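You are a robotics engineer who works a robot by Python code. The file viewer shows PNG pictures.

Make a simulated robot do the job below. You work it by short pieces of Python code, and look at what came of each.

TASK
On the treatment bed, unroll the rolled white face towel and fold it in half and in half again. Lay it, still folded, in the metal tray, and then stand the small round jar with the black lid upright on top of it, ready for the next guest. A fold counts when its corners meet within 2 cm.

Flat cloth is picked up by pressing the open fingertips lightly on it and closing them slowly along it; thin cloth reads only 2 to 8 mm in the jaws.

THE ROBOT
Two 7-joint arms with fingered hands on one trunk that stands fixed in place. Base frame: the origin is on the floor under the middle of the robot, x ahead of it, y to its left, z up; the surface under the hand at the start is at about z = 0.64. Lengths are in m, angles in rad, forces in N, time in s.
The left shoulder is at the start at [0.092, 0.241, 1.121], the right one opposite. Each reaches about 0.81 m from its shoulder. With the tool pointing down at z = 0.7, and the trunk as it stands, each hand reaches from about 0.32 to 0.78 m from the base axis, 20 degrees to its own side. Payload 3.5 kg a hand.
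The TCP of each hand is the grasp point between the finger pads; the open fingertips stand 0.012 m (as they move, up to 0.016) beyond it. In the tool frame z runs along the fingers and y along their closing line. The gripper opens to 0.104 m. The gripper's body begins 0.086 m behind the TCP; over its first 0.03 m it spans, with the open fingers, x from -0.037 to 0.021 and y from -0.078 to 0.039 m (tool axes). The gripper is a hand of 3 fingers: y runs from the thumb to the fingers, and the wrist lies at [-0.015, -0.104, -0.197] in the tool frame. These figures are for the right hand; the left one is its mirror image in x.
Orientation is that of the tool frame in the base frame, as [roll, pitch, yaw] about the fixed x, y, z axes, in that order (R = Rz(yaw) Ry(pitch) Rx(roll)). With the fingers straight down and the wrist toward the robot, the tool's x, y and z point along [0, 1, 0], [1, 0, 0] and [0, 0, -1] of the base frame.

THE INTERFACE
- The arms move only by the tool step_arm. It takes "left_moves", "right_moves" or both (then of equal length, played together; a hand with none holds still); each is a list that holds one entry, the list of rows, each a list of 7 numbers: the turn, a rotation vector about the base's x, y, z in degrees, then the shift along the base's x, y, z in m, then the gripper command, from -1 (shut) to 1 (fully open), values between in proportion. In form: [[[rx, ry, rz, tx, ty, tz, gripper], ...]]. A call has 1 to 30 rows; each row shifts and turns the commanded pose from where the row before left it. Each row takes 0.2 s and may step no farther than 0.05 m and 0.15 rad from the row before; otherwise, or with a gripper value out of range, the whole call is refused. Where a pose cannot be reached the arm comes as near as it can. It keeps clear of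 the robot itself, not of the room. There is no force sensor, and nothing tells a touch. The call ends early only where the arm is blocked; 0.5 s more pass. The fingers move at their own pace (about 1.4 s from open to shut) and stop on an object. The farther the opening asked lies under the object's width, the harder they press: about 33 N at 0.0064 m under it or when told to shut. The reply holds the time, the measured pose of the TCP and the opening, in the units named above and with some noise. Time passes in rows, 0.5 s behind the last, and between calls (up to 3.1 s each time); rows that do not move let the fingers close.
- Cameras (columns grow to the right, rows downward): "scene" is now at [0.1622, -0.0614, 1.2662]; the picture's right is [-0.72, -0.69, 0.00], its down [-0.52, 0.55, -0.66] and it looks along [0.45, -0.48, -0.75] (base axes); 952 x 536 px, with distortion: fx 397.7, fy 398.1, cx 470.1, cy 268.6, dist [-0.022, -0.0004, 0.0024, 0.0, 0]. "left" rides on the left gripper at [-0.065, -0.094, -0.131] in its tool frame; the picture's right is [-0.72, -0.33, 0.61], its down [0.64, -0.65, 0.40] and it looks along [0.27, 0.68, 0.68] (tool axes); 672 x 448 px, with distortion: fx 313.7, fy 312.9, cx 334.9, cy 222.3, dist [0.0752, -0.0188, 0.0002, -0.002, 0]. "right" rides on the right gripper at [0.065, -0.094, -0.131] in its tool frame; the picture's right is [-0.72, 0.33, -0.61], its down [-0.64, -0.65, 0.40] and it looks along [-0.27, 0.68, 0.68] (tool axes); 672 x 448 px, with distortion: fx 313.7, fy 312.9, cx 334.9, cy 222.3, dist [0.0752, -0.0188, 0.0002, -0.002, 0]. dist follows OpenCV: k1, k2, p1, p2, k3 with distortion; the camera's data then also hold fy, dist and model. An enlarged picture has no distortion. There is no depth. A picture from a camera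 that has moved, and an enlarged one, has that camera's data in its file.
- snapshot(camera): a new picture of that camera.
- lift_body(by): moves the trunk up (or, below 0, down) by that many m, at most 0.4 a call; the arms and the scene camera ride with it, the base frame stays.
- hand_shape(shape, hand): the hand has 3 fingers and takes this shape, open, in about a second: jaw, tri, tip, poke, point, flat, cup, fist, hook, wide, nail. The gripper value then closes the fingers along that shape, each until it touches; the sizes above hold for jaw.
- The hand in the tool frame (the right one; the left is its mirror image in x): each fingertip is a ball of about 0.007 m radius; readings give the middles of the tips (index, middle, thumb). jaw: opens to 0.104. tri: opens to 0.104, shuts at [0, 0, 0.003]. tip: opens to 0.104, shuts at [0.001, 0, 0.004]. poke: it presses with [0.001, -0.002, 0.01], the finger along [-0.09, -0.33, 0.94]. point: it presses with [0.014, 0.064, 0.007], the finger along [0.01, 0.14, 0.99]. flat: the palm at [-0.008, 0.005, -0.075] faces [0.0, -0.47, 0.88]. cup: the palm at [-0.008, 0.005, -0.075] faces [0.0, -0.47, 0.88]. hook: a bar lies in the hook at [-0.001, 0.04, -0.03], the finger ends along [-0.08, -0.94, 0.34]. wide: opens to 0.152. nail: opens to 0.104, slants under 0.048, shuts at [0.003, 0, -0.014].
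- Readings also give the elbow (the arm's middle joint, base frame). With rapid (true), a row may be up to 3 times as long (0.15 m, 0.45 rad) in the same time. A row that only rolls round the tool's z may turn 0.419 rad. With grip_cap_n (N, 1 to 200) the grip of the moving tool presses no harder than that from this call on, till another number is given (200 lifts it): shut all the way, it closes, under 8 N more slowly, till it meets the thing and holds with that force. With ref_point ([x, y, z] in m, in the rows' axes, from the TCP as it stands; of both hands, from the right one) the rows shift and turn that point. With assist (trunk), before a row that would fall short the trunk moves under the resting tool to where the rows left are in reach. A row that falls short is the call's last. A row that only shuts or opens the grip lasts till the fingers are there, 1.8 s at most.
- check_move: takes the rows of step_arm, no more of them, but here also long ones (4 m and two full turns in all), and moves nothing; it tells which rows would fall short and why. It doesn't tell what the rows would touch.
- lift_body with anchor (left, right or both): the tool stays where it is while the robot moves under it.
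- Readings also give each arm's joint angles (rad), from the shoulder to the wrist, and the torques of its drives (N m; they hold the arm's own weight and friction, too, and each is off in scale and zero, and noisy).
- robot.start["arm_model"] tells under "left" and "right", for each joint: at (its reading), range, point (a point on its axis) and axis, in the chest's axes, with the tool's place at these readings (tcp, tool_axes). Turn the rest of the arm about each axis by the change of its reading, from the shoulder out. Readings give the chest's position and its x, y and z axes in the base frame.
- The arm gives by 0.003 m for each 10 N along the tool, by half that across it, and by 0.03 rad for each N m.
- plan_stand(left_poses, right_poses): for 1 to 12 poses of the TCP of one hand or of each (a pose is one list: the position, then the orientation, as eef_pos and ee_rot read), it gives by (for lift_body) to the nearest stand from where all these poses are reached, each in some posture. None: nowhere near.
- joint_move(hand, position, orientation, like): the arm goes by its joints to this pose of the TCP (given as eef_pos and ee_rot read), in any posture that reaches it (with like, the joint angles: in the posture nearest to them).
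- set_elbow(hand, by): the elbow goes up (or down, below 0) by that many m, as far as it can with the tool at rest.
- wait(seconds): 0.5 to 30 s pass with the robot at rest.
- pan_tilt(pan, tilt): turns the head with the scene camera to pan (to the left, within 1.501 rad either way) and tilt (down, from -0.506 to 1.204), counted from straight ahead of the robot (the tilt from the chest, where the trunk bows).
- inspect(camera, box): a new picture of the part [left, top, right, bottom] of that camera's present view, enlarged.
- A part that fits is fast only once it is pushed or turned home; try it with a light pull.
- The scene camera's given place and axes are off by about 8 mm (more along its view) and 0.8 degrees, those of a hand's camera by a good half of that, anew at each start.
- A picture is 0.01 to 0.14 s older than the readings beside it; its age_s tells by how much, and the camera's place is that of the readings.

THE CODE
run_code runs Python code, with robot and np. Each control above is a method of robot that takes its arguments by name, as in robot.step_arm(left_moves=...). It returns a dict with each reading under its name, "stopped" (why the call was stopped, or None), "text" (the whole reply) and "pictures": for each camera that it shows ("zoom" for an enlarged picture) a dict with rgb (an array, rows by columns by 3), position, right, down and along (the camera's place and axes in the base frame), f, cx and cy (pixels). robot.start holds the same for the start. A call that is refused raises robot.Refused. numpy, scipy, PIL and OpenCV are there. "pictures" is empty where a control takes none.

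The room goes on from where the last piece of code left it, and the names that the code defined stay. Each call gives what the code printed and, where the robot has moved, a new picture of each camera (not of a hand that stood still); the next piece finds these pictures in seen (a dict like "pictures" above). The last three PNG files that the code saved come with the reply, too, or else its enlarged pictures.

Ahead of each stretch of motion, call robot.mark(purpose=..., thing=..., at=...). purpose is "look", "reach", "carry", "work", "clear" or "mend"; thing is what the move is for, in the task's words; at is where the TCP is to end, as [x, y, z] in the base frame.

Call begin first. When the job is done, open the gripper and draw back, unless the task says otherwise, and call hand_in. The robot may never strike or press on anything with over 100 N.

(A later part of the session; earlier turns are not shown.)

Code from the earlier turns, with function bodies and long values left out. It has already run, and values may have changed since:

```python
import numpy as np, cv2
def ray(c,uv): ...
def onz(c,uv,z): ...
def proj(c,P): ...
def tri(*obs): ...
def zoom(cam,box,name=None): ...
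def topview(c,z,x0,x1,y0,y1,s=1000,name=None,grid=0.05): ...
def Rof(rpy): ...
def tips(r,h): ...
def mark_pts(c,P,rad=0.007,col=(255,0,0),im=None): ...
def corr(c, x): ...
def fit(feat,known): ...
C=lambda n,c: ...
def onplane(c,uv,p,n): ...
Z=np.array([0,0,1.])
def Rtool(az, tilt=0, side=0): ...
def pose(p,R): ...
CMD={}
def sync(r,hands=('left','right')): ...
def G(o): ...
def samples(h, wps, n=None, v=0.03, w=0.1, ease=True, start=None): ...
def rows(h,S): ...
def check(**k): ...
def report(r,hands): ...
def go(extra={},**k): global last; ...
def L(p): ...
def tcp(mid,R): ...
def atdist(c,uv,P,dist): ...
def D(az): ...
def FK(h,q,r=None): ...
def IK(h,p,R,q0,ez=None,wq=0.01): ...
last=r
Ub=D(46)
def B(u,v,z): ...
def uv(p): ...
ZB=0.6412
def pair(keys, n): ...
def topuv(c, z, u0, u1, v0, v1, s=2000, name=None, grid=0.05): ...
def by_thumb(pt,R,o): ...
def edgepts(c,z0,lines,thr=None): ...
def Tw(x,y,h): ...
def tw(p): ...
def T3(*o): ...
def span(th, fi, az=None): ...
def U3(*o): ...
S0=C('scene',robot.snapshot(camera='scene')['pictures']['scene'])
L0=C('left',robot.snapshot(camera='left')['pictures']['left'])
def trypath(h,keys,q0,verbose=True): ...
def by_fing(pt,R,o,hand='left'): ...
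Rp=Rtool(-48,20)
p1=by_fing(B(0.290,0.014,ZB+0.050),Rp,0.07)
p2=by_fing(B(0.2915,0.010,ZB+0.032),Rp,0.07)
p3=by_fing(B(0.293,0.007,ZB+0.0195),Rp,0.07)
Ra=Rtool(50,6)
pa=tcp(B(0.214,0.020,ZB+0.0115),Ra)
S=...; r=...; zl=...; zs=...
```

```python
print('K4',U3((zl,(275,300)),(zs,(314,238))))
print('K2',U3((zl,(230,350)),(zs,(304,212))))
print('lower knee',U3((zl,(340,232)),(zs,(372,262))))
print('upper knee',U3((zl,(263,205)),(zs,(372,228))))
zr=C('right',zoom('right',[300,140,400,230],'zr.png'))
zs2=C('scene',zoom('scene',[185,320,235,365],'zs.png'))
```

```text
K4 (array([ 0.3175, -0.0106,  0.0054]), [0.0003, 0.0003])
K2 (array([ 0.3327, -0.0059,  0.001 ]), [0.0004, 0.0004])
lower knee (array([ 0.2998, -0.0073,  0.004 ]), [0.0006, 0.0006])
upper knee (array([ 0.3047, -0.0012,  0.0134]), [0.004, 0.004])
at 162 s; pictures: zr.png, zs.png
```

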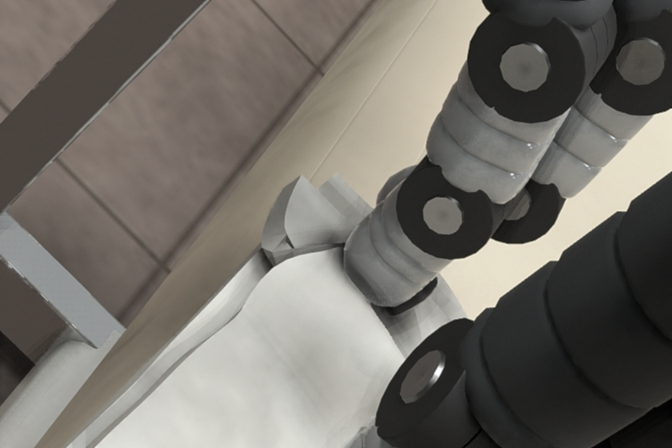

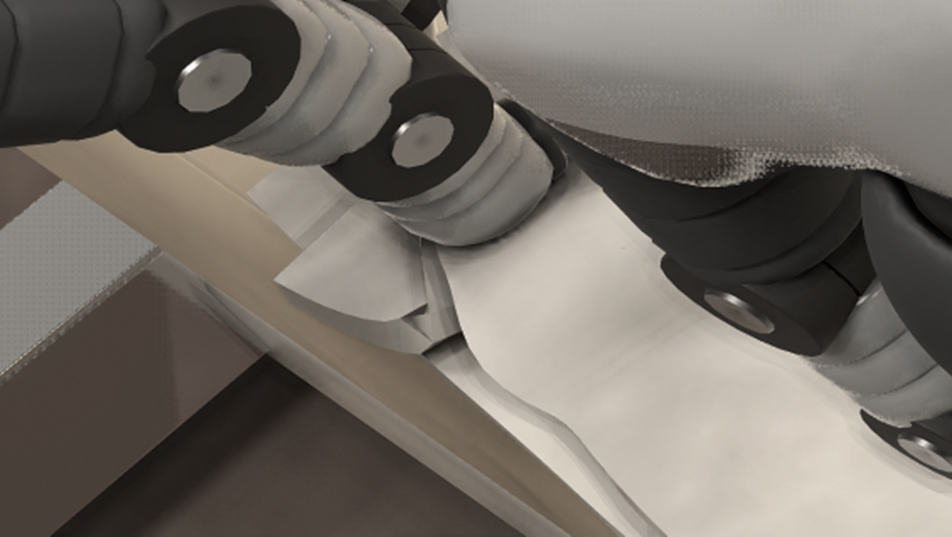

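```python
def by_index(pt,R,o):
    return np.array(pt)-R@np.array([-0.006,o/2+0.0058,0.0046])
Rq=Rtool(-48,20,25)
p5=by_fing(B(0.307,0.005,ZB+0.034),Rtool(-48,20,4),0.07)
p6=by_index(B(0.317,-0.002,ZB+0.036),Rq,0.07)
S=samples('left',[(p5,Rtool(-48,20,4),G(0.07)),(p6,Rq,G(0.07))],n=7)
# clearance of the left camera and wrist from the right hand's
pr,Rr,_=CMD['right']
print('cams',uv(p6+Rq@np.array([-0.065,-0.094,-0.131])),uv(pr+Rr@np.array([0.065,-0.094,-0.131])))
print('left body',[np.round(uv(p6+Rq@np.array(a)),3) for a in [(-0.021,0.039,-0.086),(-0.021,0.039,-0.116),(-0.015,0.055,-0.03)]])
print('right body',[np.round(uv(pr+Rr@np.array(a)),3) for a in [(0.021,0.039,-0.086),(0.021,0.039,-0.116),(0.015,0.041,-0.04)]])
r=check(left=S)
```

```text
cams [ 0.2177 -0.1695  0.0819] [ 0.1022 -0.0373  0.1354]
left body [array([ 0.267, -0.033,  0.107]), array([ 0.255, -0.043,  0.132]), array([0.294, 0.   , 0.067])]
right body [array([ 0.242, -0.003,  0.105]), array([ 0.239, -0.003,  0.134]), array([0.249, 0.003, 0.059])]
every row is in reach
left fingertips at the last pose, as now bent (base frame): [[0.623, 0.232, 0.677], [0.632, 0.244, 0.684], [0.572, 0.296, 0.652]]
at 162 s; pictures: scene
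```

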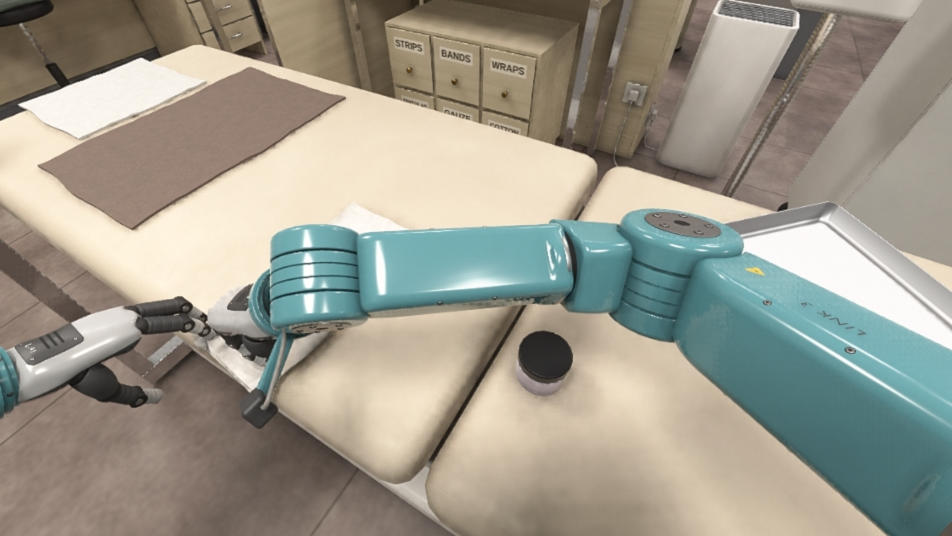

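```python
Rq=Rtool(-48,20,22)
p6=by_index(B(0.317,-0.002,ZB+0.034),Rq,0.07)
S=samples('left',[(p5,Rtool(-48,20,4),G(0.07)),(p6,Rq,G(0.07))],n=7)
robot.mark(purpose='reach',thing='white face towel: top corner',at=L(p6))
r=go(left=S)
print([uv(t) for t in tips(r,'left')])
zl=C('left',zoom('left',[270,170,420,320],'zl.png'))
zr=C('right',zoom('right',[300,140,400,230],'zr.png'))
zs=C('scene',zoom('scene',[175,310,245,375],'zs.png'))
```

```text
left pos [0.5967 0.2653 0.6674] err mm [-2.8  0.2  0. ] rot err [ 0.1  0.2 -0. ] open 0.0719 
   q [1.894, 1.396, -1.838, 2.234, 0.335, -0.421, 0.703] tau [6.35, 1.77, 7.1, 1.28, -0.17, 0.35, -0.21] elbow [0.2538, 0.5331, 0.8979]
t 163.9 stopped None chest [0.1607, -0.0, 0.9261] []
[array([ 0.3143, -0.0026,  0.0347]), array([ 0.3309, -0.0042,  0.0404]), array([ 0.3251, -0.0835,  0.0089])]
at 164 s; pictures: scene, left, zl.png, zr.png, zs.png
```

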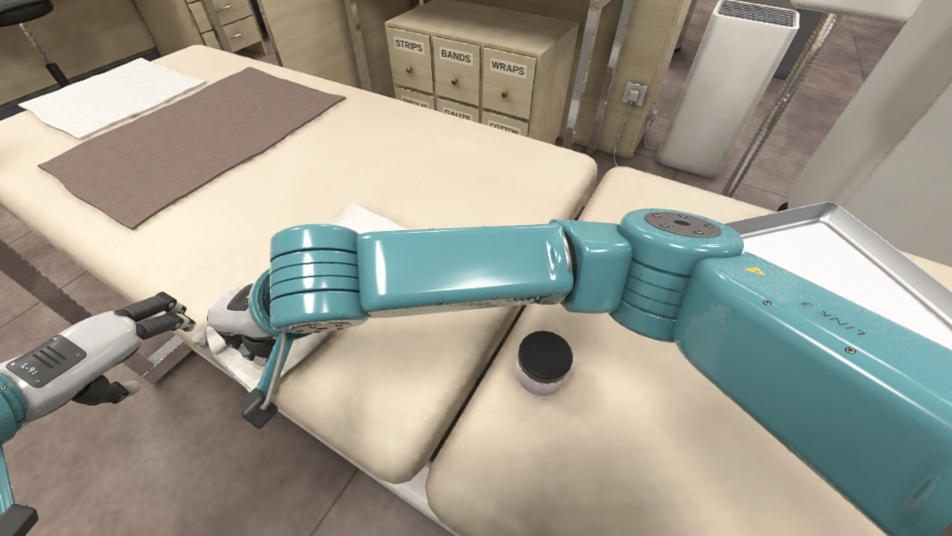

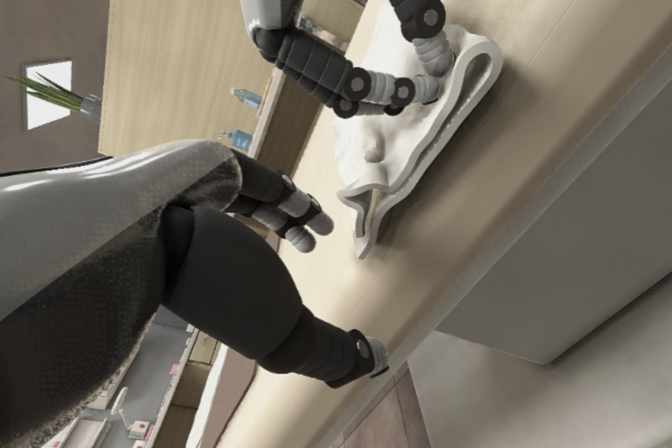

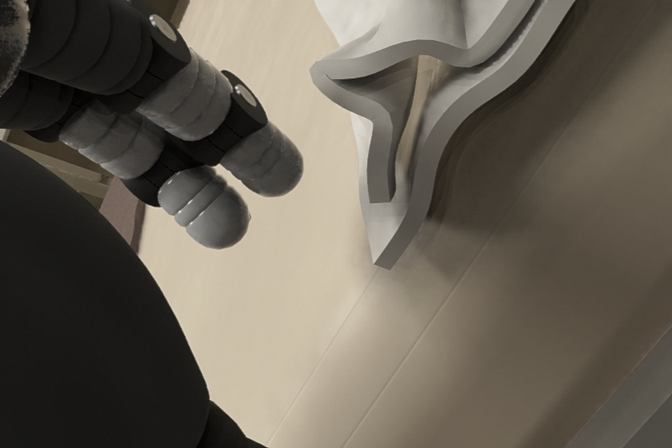

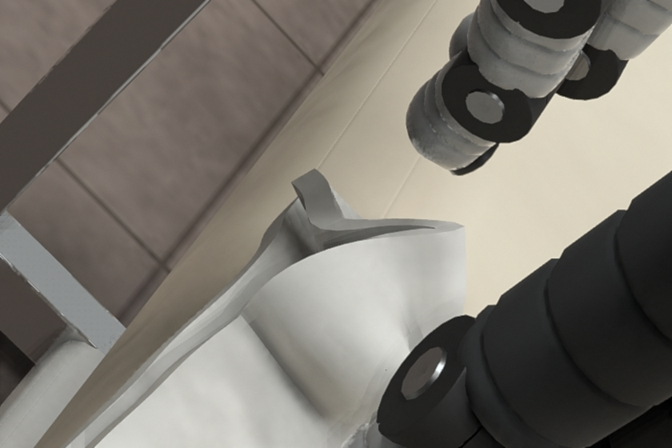

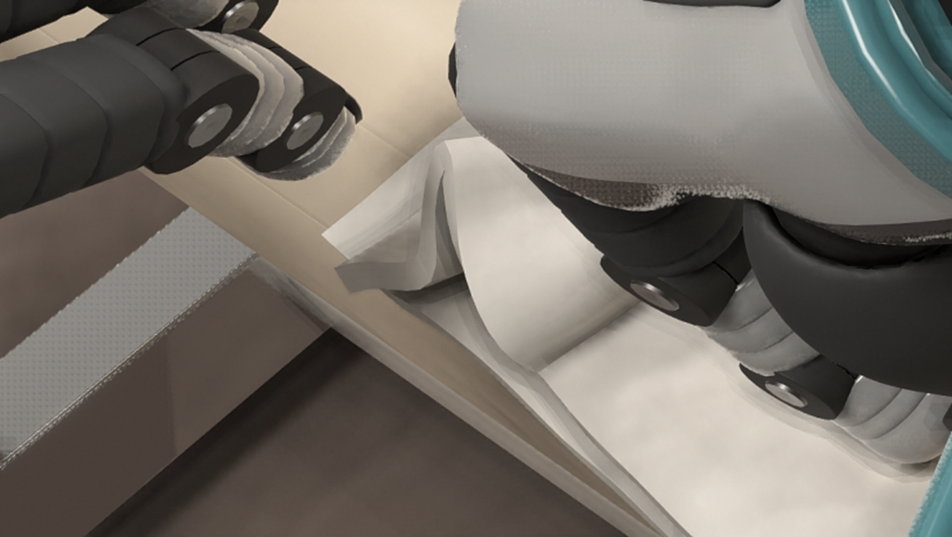

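```python
print('K4',U3((zl,(381,203)),(zs,(343,277)),(zr,(305,176))))
print('K4',U3((zl,(381,203)),(zs,(343,277))))
print('K2',U3((zl,(382,266)),(zs,(324,236))))
print('crest',U3((zl,(318,70)),(zs,(446,150)),(zr,(455,226))))
print('lower knee',U3((zl,(380,115)),(zs,(428,283)),(zr,(325,232))))
print('valley',U3((zl,(470,57)),(zs,(535,375)),(zr,(240,315))))
```

```text
K4 (array([ 0.3135, -0.0109,  0.0102]), [0.0003, 0.0007, 0.0006])
K4 (array([ 0.3133, -0.0112,  0.0101]), [0.0004, 0.0004])
K2 (array([ 0.3312, -0.0068,  0.0002]), [0.0, 0.0])
crest (array([0.2981, 0.0069, 0.0315]), [0.0003, 0.0007, 0.0008])
lower knee (array([ 0.296 , -0.0058,  0.0173]), [0.0017, 0.0017, 0.0011])
valley (array([ 0.2773, -0.0073,  0.0083]), [0.0005, 0.001, 0.0007])
at 164 s; pictures: none, as the robot has not moved
```

```python
k=[by_index(B(0.3105,-0.001,ZB+0.022),Rq,0.07),by_index(B(0.3095,-0.0005,ZB+0.0108),Rq,0.07)]
S=samples('left',[(k[0],Rq,G(0.07)),(k[1],Rq,G(0.07))],n=5)
k2=by_index(B(0.3275,0.0035,ZB+0.0118),Rq,0.07)
S+=samples('left',[(k2,Rq,G(0.07))],n=8,start=S[-1])
robot.mark(purpose='work',thing='white face towel: slide the top corner out onto the bottom corner',at=L(k2))
r=go(left=S)
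print([uv(t) for t in tips(r,'left')])
zl=C('left',zoom('left',[270,150,420,300],'zl.png'))
zr=C('right',zoom('right',[300,140,400,230],'zr.png'))
zs=C('scene',zoom('scene',[175,310,245,375],'zs.png'))
```

```text
left pos [0.6088 0.2686 0.6436] err mm [-1.9 -0.3 -1.6] rot err [ 0.1  0.2 -0. ] open 0.0712 
   q [1.812, 1.353, -1.812, 2.155, 0.229, -0.377, 0.78] tau [7.61, 1.86, 6.94, 0.99, -0.02, 0.38, -0.27] elbow [0.2664, 0.5292, 0.8902]
t 166.8 stopped None chest [0.1608, -0.0, 0.9261] []
[array([0.3251, 0.0038, 0.0109]), array([0.3417, 0.0023, 0.0166]), array([ 0.3359, -0.0771, -0.0148])]
at 167 s; pictures: scene, left, zl.png, zr.png, zs.png
```

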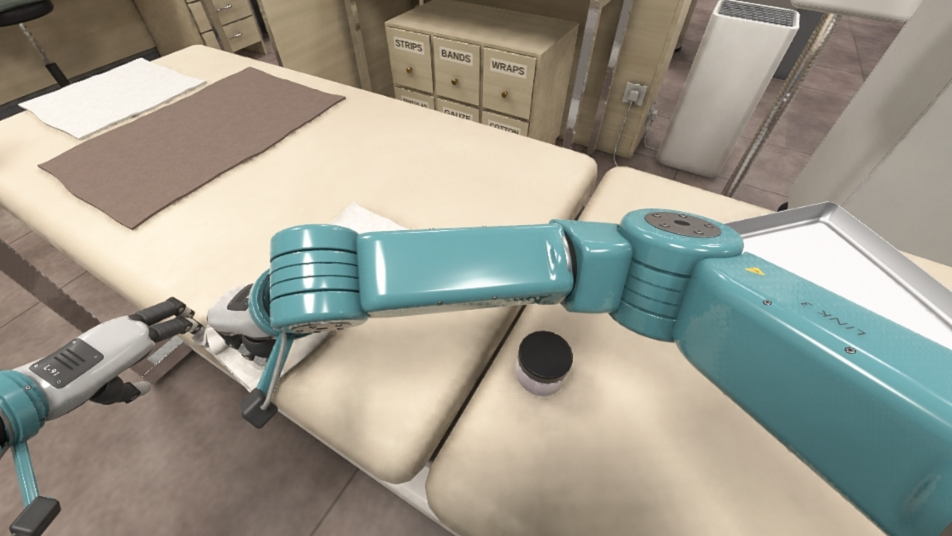

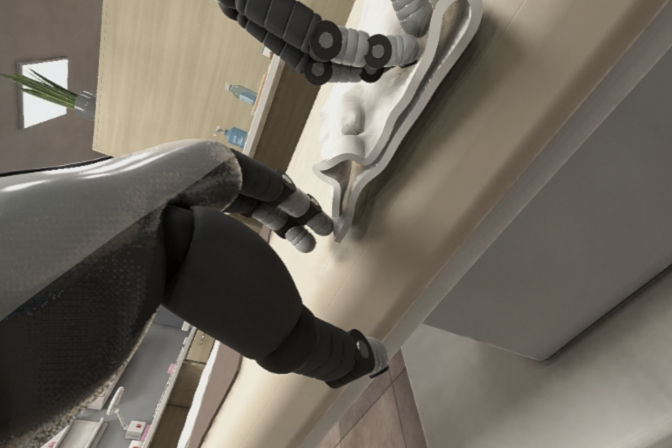

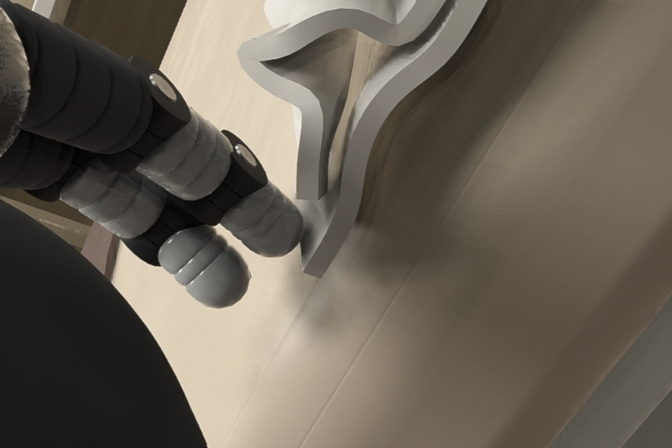

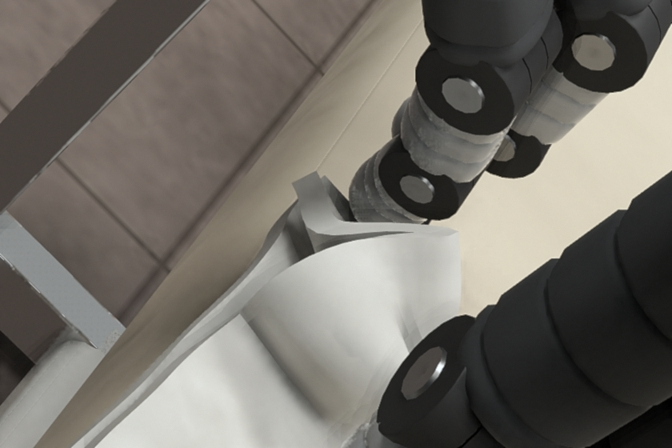

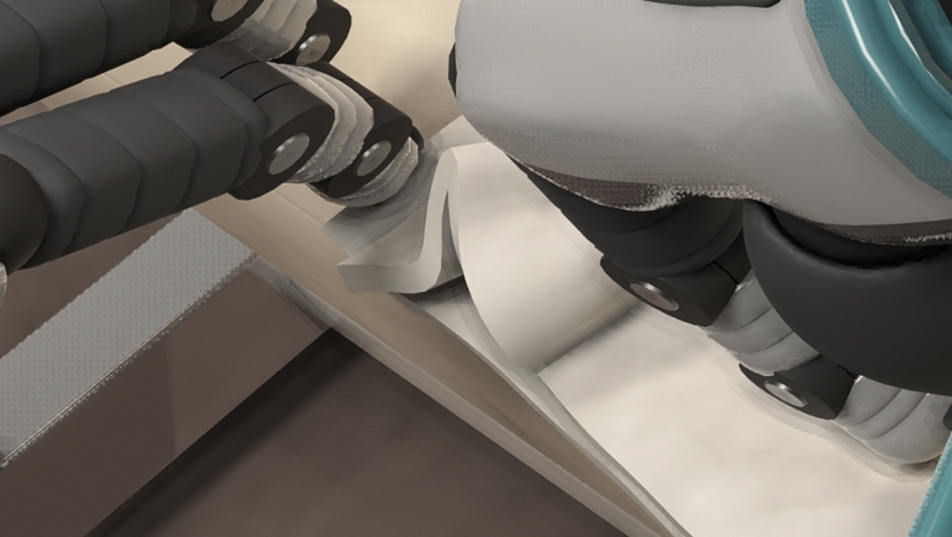

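```python
topuv(S0,ZB+0.012,0.15,0.36,-0.04,0.16,s=4000,name='t.png',grid=0.02)
zl=C('left',zoom('left',[300,40,420,180],'zl.png'))
print(tips(last,'right'),[uv(t) for t in tips(last,'right')])
topuv(L0,ZB+0.012,0.15,0.36,-0.04,0.16,s=4000,name='t2.png',grid=0.02)
```

```text
[[0.5663 0.1535 0.654 ]
 [0.5803 0.1417 0.6534]
 [0.5624 0.1393 0.6529]] [array([0.2203, 0.0115, 0.0128]), array([0.2216, 0.0298, 0.0122]), array([0.2073, 0.0185, 0.0117])]
at 167 s; pictures: t.png, zl.png, t2.png
```

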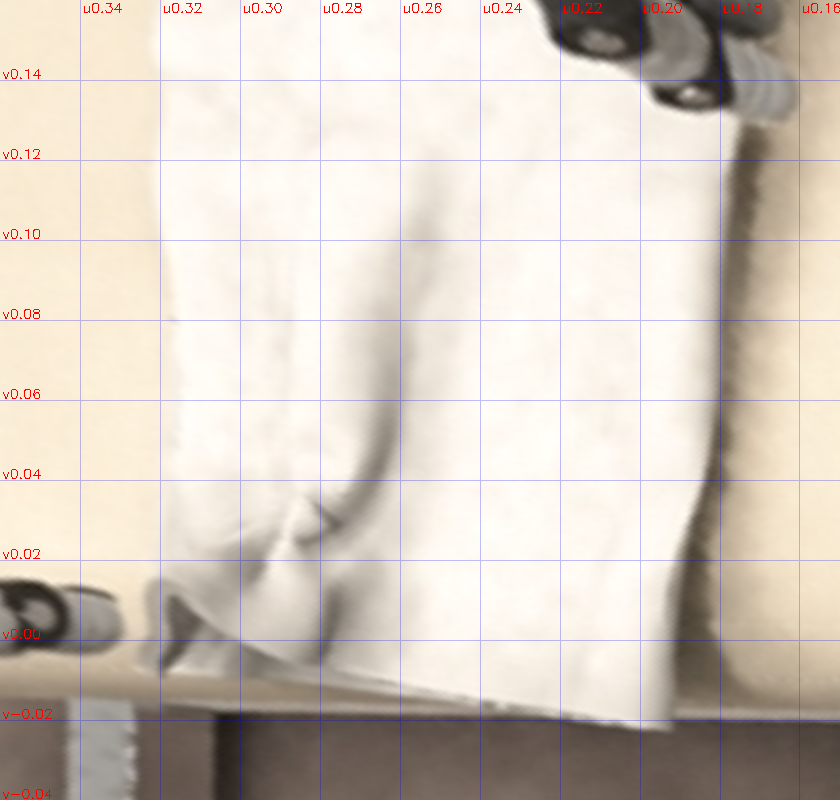

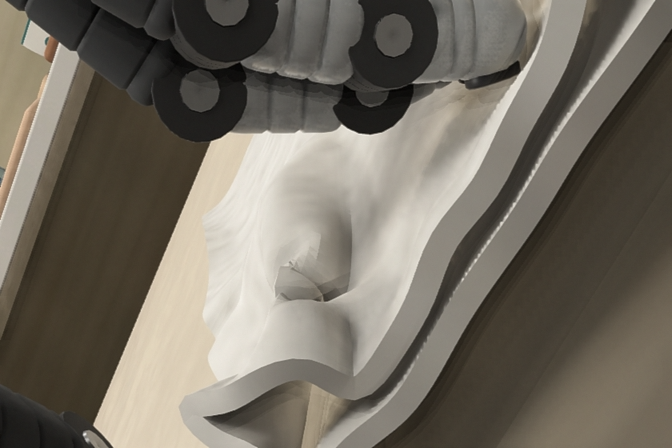

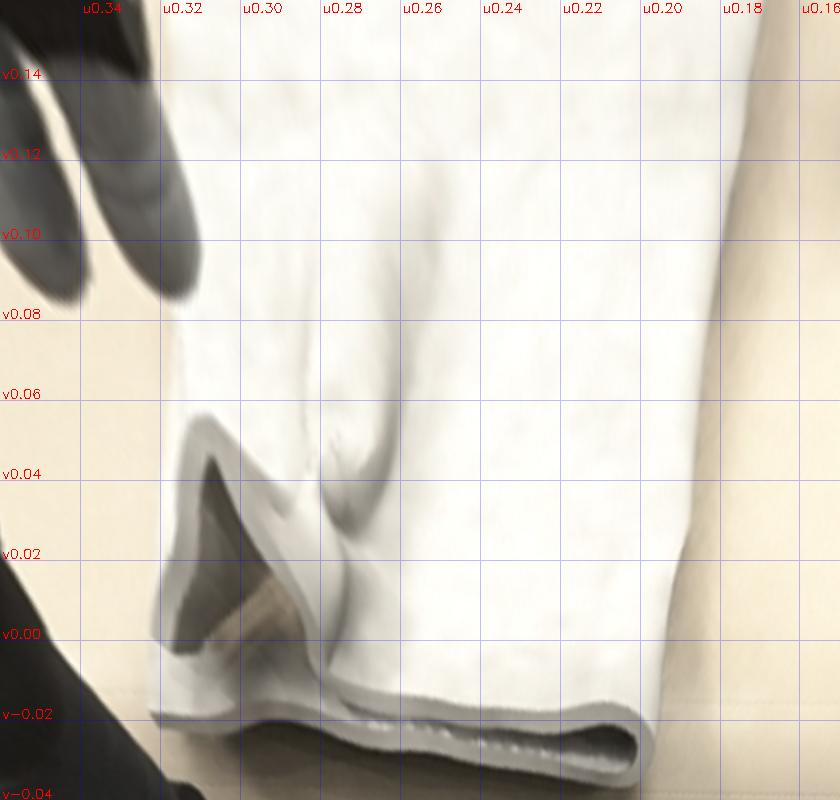

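```python
Rb=Rtool(43,20);ob=0.022
w1=by_thumb(B(0.218,0.024,ZB+0.027),Rtool(48,10),0.012)
w2=by_thumb(B(0.243,0.035,ZB+0.026),Rb,ob)
w3=by_thumb(B(0.253,0.037,ZB+0.0170),Rb,ob)
w4=by_thumb(B(0.277,0.038,ZB+0.0166),Rb,ob)
SR=samples('right',[(w1,Rtool(48,10),G(0.012)),(w2,Rb,G(ob)),(w3,Rb,G(ob))],n=9)
k3=by_index(B(0.331,0.0035,ZB+0.0088),Rq,0.07)
SL=samples('left',[(k3,Rq,G(0.07))],n=3);SL+=[SL[-1]]*6
SR2=samples('right',[(w4,Rb,G(ob))],n=8,start=SR[-1])
r=check(right=SR+SR2,left=SL+[SL[-1]]*8)
if 'every row' in r['text']:
    robot.mark(purpose='work',thing='white face towel: nudge the top layer out so that the corners meet',at=L(w4))
    r=go(right=SR+SR2,left=SL+[SL[-1]]*8)
    print([uv(t) for t in tips(r,'left')],[uv(t) for t in tips(r,'right')])
    zl=C('left',zoom('left',[270,110,460,280],'zl.png'))
    zr=C('right',zoom('right',[250,120,400,300],'zr.png'))
```

```text
every row is in reach
left fingertips at the last pose, as now bent (base frame): [[0.636, 0.238, 0.65], [0.646, 0.251, 0.656], [0.586, 0.302, 0.625]]
right fingertips at the last pose, as now bent (base frame): [[0.638, 0.196, 0.666], [0.65, 0.184, 0.665], [0.632, 0.182, 0.662]]
right pos [0.6369 0.1866 0.6652] err mm [ 0.5 -0.1 -1.6] rot err [-0.1 -0.1 -0.1] open 0.0222 
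   q [1.607, -0.019, -1.4, 1.45, 0.429, -0.93, 0.859] tau [13.81, -3.72, 5.98, 2.25, -0.4, 0.61, 0.02] elbow [0.4513, -0.2074, 0.7992]
left pos [0.6105 0.2731 0.6415] err mm [-2.7  1.7 -0.7] rot err [ 0.1  0.2 -0. ] open 0.0712 
   q [1.799, 1.349, -1.808, 2.138, 0.216, -0.363, 0.787] tau [6.97, 2.33, 6.72, 1.1, -0.06, 0.35, -0.25] elbow [0.2658, 0.5312, 0.8881]
t 170.6 stopped None chest [0.1606, -0.0, 0.9265] []
[array([0.3295, 0.0019, 0.0088]), array([0.3461, 0.0004, 0.0145]), array([ 0.3403, -0.079 , -0.0169])] [array([0.3118, 0.0343, 0.0259]), array([0.3106, 0.0514, 0.0257]), array([0.2771, 0.0384, 0.0148])]
at 171 s; pictures: scene, right, zl.png, zr.png
```

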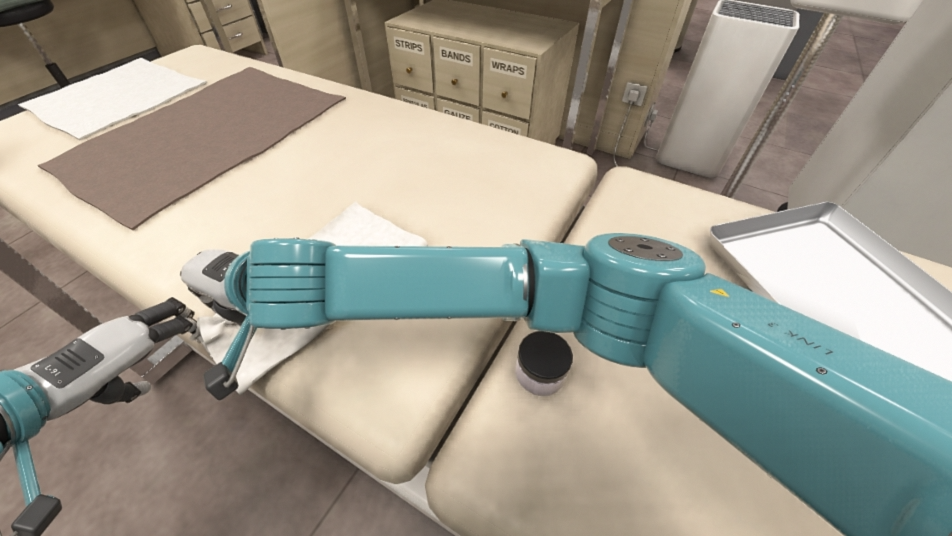

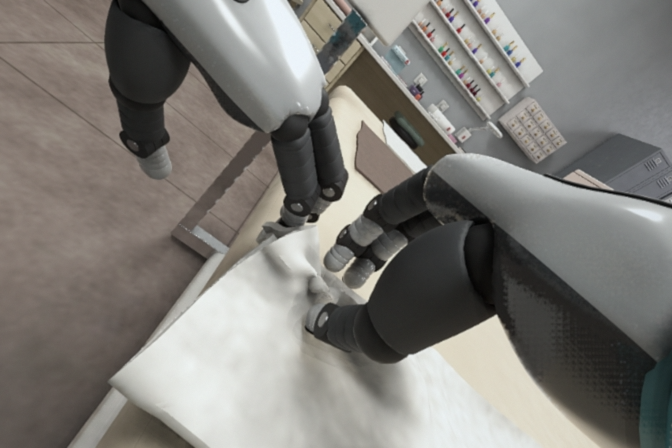

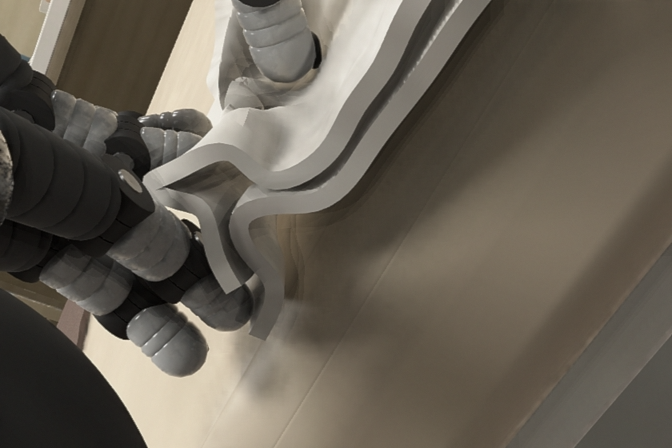

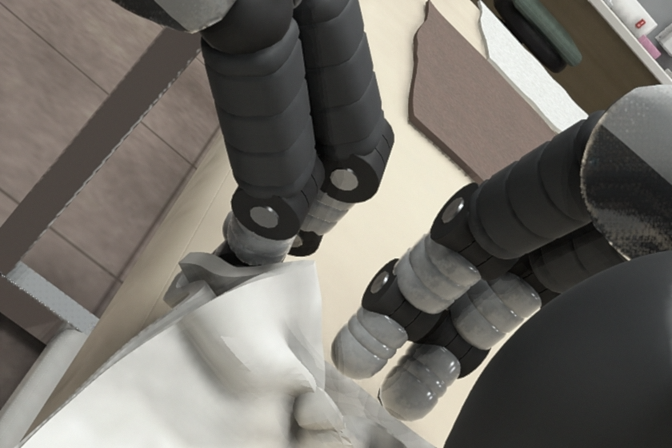

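```python
Rc=Rtool(43,0)
m0=B(0.2945,0.040,ZB+0.0180);m1=B(0.291,0.040,ZB+0.0178)
S=samples('right',[(tcp(m0,Rc),Rc,G(0.024))],n=5)
S+=samples('right',[(tcp(m1,Rc),Rc,G(0.0))],n=6,start=S[-1],ease=False)
S+=[S[-1]]*2
r=check(right=S)
if 'every row' in r['text']:
    robot.mark(purpose='work',thing='white face towel: pinch the ridge of the top layer',at=L(tcp(m1,Rc)))
    r=go(right=S,extra=dict(grip_cap_n=5))
    print([uv(t) for t in tips(r,'right')])
    zl=C('left',zoom('left',[270,110,460,280],'zl.png'))
    zr=C('right',zoom('right',[230,190,400,350],'zr.png'))
```

```text
every row is in reach
right fingertips at the last pose, as now bent (base frame): [[0.645, 0.201, 0.658], [0.657, 0.188, 0.658], [0.622, 0.171, 0.659]]
right pos [0.6354 0.1848 0.6619] err mm [-0.5  0.3 -0.6] rot err [-0.  -0.1 -0. ] open 0.014 
   q [1.808, -0.185, -1.461, 1.112, 0.949, -1.056, 0.62] tau [14.38, -2.55, 5.62, 1.1, -0.19, 0.53, 0.04] elbow [0.4603, -0.1555, 0.8566]
t 174.3 stopped None chest [0.1595, -0.0, 0.9266] []
[array([0.3043, 0.0342, 0.0181]), array([0.3031, 0.0507, 0.0179]), array([0.2799, 0.038 , 0.0186])]
at 174 s; pictures: scene, right, zl.png, zr.png
```

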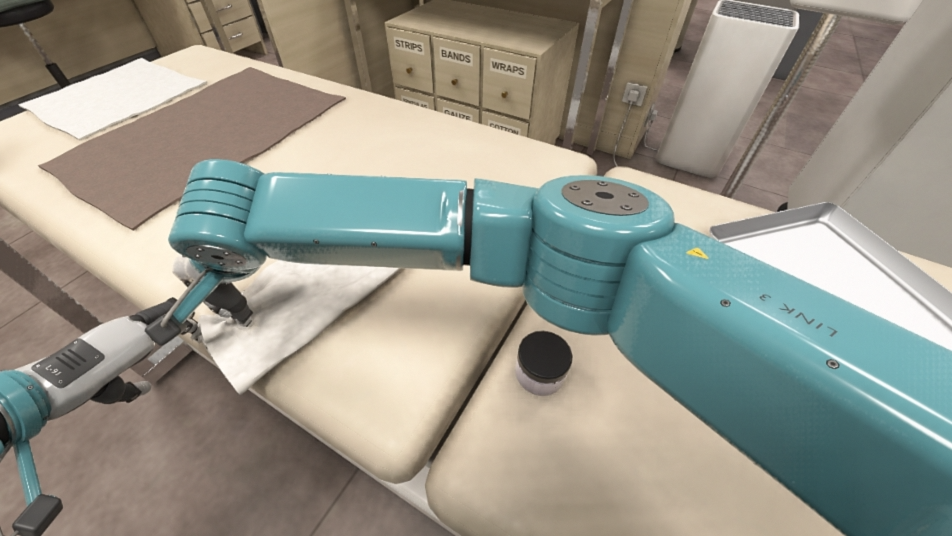

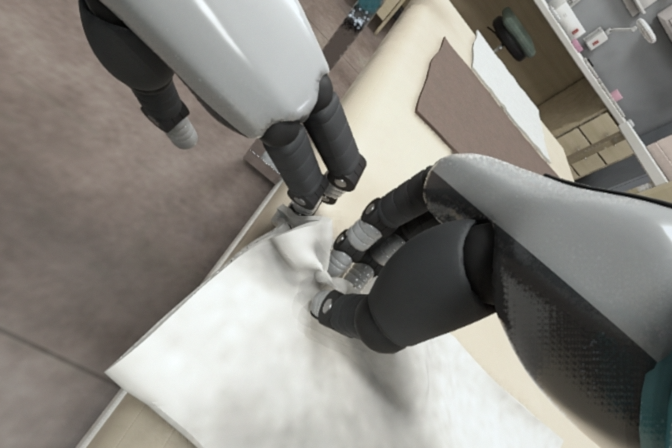

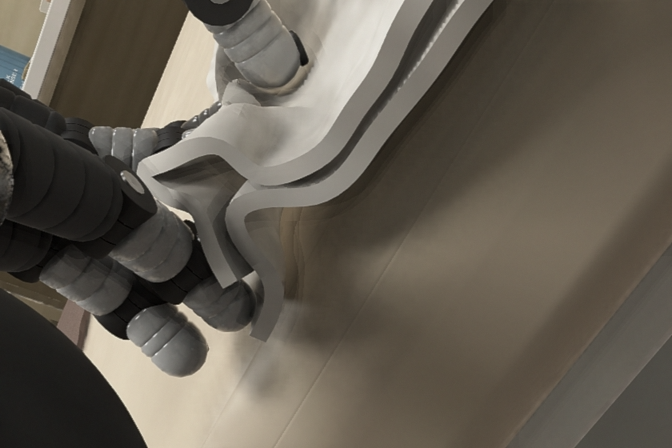

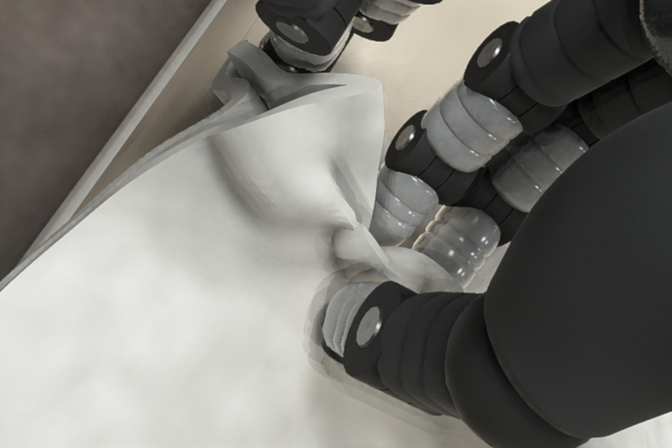

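```python
m2=m1+0.017*Z
S=samples('right',[(tcp(m2,Rc),Rc,G(0.0))],n=5)
robot.mark(purpose='work',thing='white face towel: lift the top layer clear of the bottom one',at=L(tcp(m2,Rc)))
r=go(right=S)
print([uv(t) for t in tips(r,'right')])
Lp=C('left',robot.snapshot(camera='left')['pictures']['left'])
zl=C('left',zoom('left',[250,10,520,280],'zl.png'))
zs=C('scene',zoom('scene',[170,290,290,410],'zs.png'))
```

```text
right pos [0.6356 0.1836 0.6791] err mm [-0.3 -0.9 -0.4] rot err [-0.  -0.1 -0. ] open 0.0146 
   q [1.878, -0.18, -1.503, 1.122, 1.025, -1.047, 0.641] tau [14.51, -1.39, 5.95, 0.98, -0.24, 0.5, 0.01] elbow [0.4665, -0.1585, 0.8754]
t 175.7 stopped None chest [0.1595, -0.0, 0.9267] []
[array([0.3036, 0.0351, 0.0353]), array([0.3011, 0.0526, 0.0348]), array([0.2802, 0.039 , 0.036 ])]
at 176 s; pictures: scene, right, zl.png, zs.png
```

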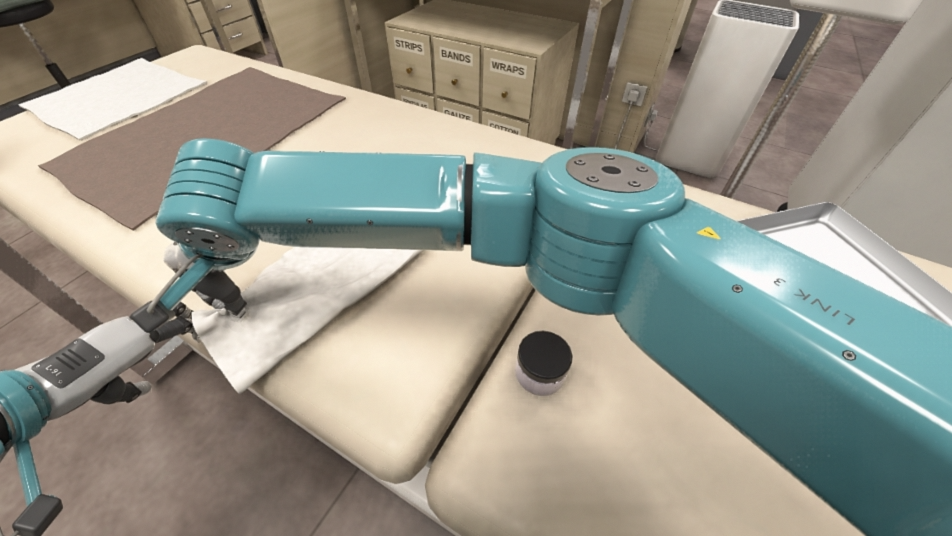

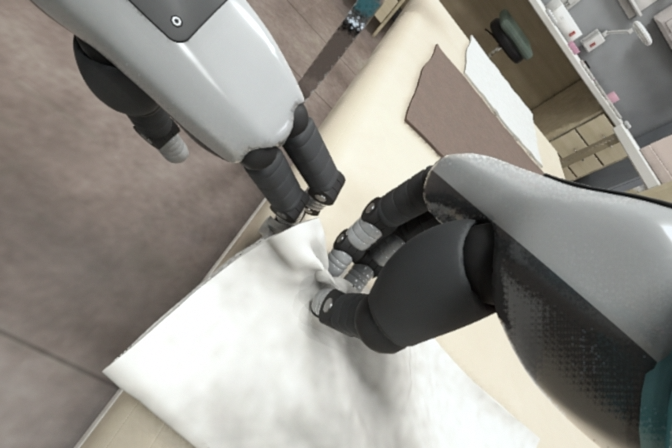

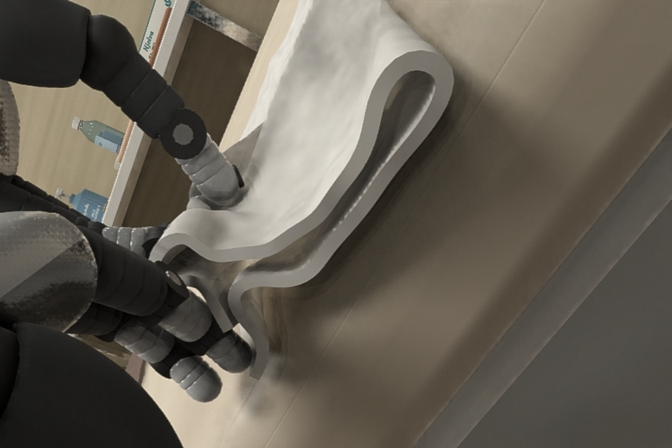

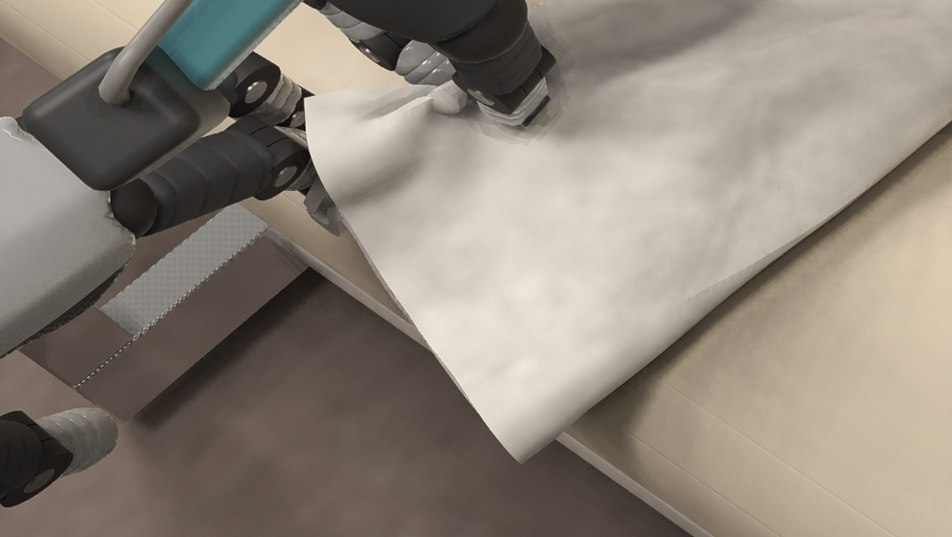

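```python
m3=m1+0.002*Z
SR=samples('right',[(tcp(m3,Rc),Rc,G(0.0))],n=4)
SR+=samples('right',[(tcp(m3,Rc),Rc,G(0.028))],n=3,start=SR[-1],ease=False)
Rw=Rtool(50,12)
pw=B(0.215,0.10,ZB+0.085)
SR+=samples('right',[(tcp(m3,Rc)+0.025*Z,Rc,G(0.03)),(pw,Rw,G(0.03))],n=9,start=SR[-1])
SL=[CMD['left']]*7
k4=by_index(B(0.338,-0.003,ZB+0.018),Rq,0.07);k5=by_index(B(0.335,-0.02,ZB+0.05),Rq,0.07)
SL+=samples('left',[(k4,Rq,G(0.07)),(k5,Rq,G(0.07))],n=9)
r=check(right=SR,left=SL)
if 'every row' in r['text']:
    robot.mark(purpose='clear',thing='white face towel',at=L(pw))
    r=go(right=SR,left=SL)
    zl=C('left',zoom('left',[320,100,500,300],'zl.png'))
    zs=C('scene',zoom('scene',[170,290,290,410],'zs.png'))
    Rp_=C('right',r['pictures']['right']) if r['pictures'] else None
```

```text
every row is in reach
left fingertips at the last pose, as now bent (base frame): [[0.622, 0.258, 0.691], [0.632, 0.27, 0.697], [0.572, 0.322, 0.666]]
right fingertips at the last pose, as now bent (base frame): [[0.63, 0.102, 0.726], [0.643, 0.09, 0.725], [0.62, 0.081, 0.722]]
right pos [0.6248 0.0885 0.7269] err mm [-1.5  0.3  0.7] rot err [ 0.1 -0.2  0. ] open 0.0288 
   q [1.881, 0.297, -1.456, 1.721, 0.939, -0.941, 0.679] tau [14.49, -1.33, 6.6, 0.46, -0.22, 0.48, 0.0] elbow [0.4724, -0.3028, 0.8722]
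left pos [0.5974 0.2913 0.6816] err mm [-1.6  0.7 -1.8] rot err [ 0.1  0.2 -0. ] open 0.0724 
   q [1.997, 1.475, -1.885, 2.215, 0.578, -0.353, 0.468] tau [6.17, 0.4, 6.95, 0.6, -0.04, 0.62, -0.22] elbow [0.2336, 0.5391, 0.9077]
t 180.1 stopped None chest [0.1605, 0.0006, 0.9255] []
at 180 s; pictures: scene, right, left, zl.png, zs.png
```

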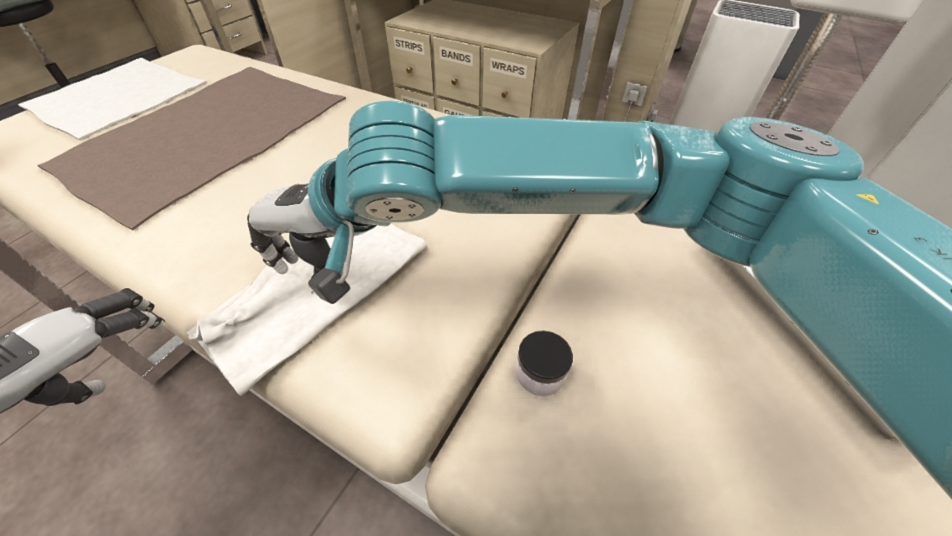

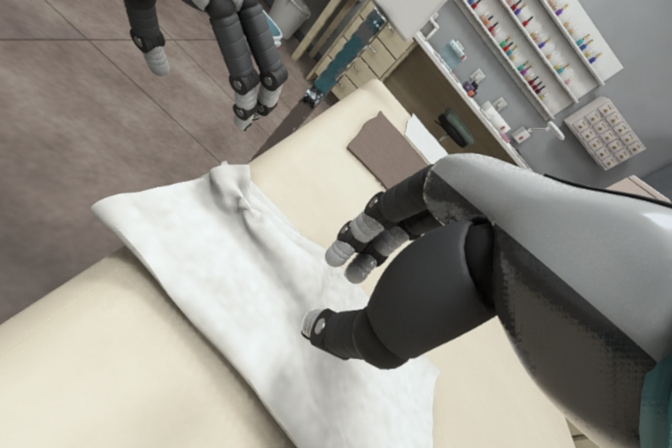

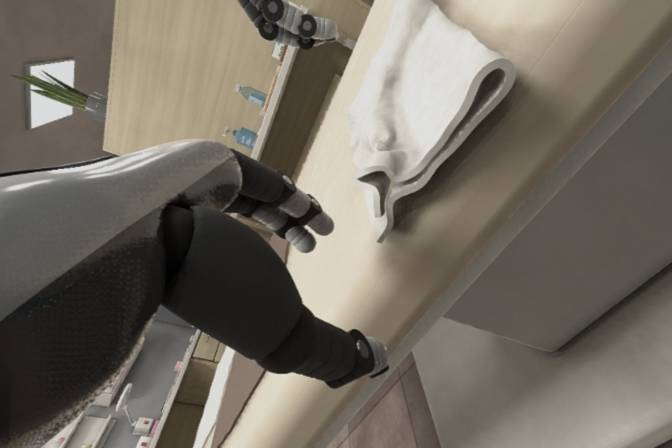

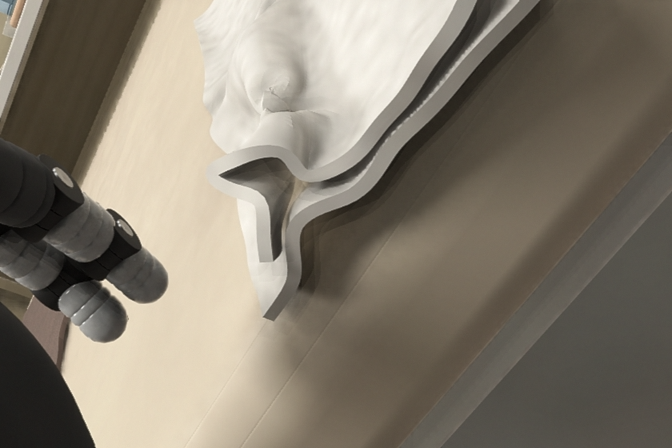

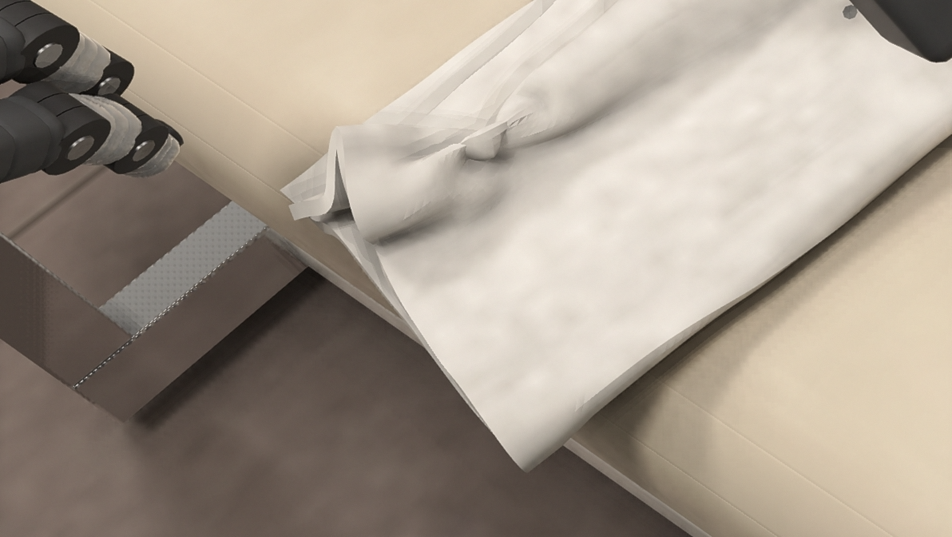

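```python
print('K4',U3((zl,(265,261)),(zs,(293,212))))
print('K2',U3((zl,(268,319)),(zs,(282,192))))
print('crest',U3((zl,(214,175)),(zs,(337,132))))
print('knot',U3((zl,(272,100)),(zs,(497,135))))
print('valley',U3((zl,(308,175)),(zs,(372,241))))
Lp=C('left',seen['left']);Sp=C('scene',seen['scene']);Rp_=C('right',seen['right'])
print('crease end',U3((Lp,(513,70)),(zs,(527,470))))
zl2=C('left',zoom('left',[370,30,530,190],'zl.png'))
zr=C('right',zoom('right',[380,340,480,440],'zr.png'))
zs2=C('scene',zoom('scene',[370,205,450,275],'zs.png'))
```

```text
K4 (array([ 0.323 , -0.0091,  0.0135]), [0.0007, 0.0007])
K2 (array([ 0.3443, -0.0048,  0.0002]), [0.0001, 0.0001])
crest (array([0.3108, 0.0091, 0.036 ]), [0.0001, 0.0001])
knot (array([0.2864, 0.0323, 0.0231]), [0.0006, 0.0006])
valley (array([ 0.2947, -0.0049,  0.0147]), [0.0001, 0.0001])
crease end (array([ 0.2169, -0.0269,  0.0015]), [0.0003, 0.0003])
at 180 s; pictures: zl.png, zr.png, zs.png
```

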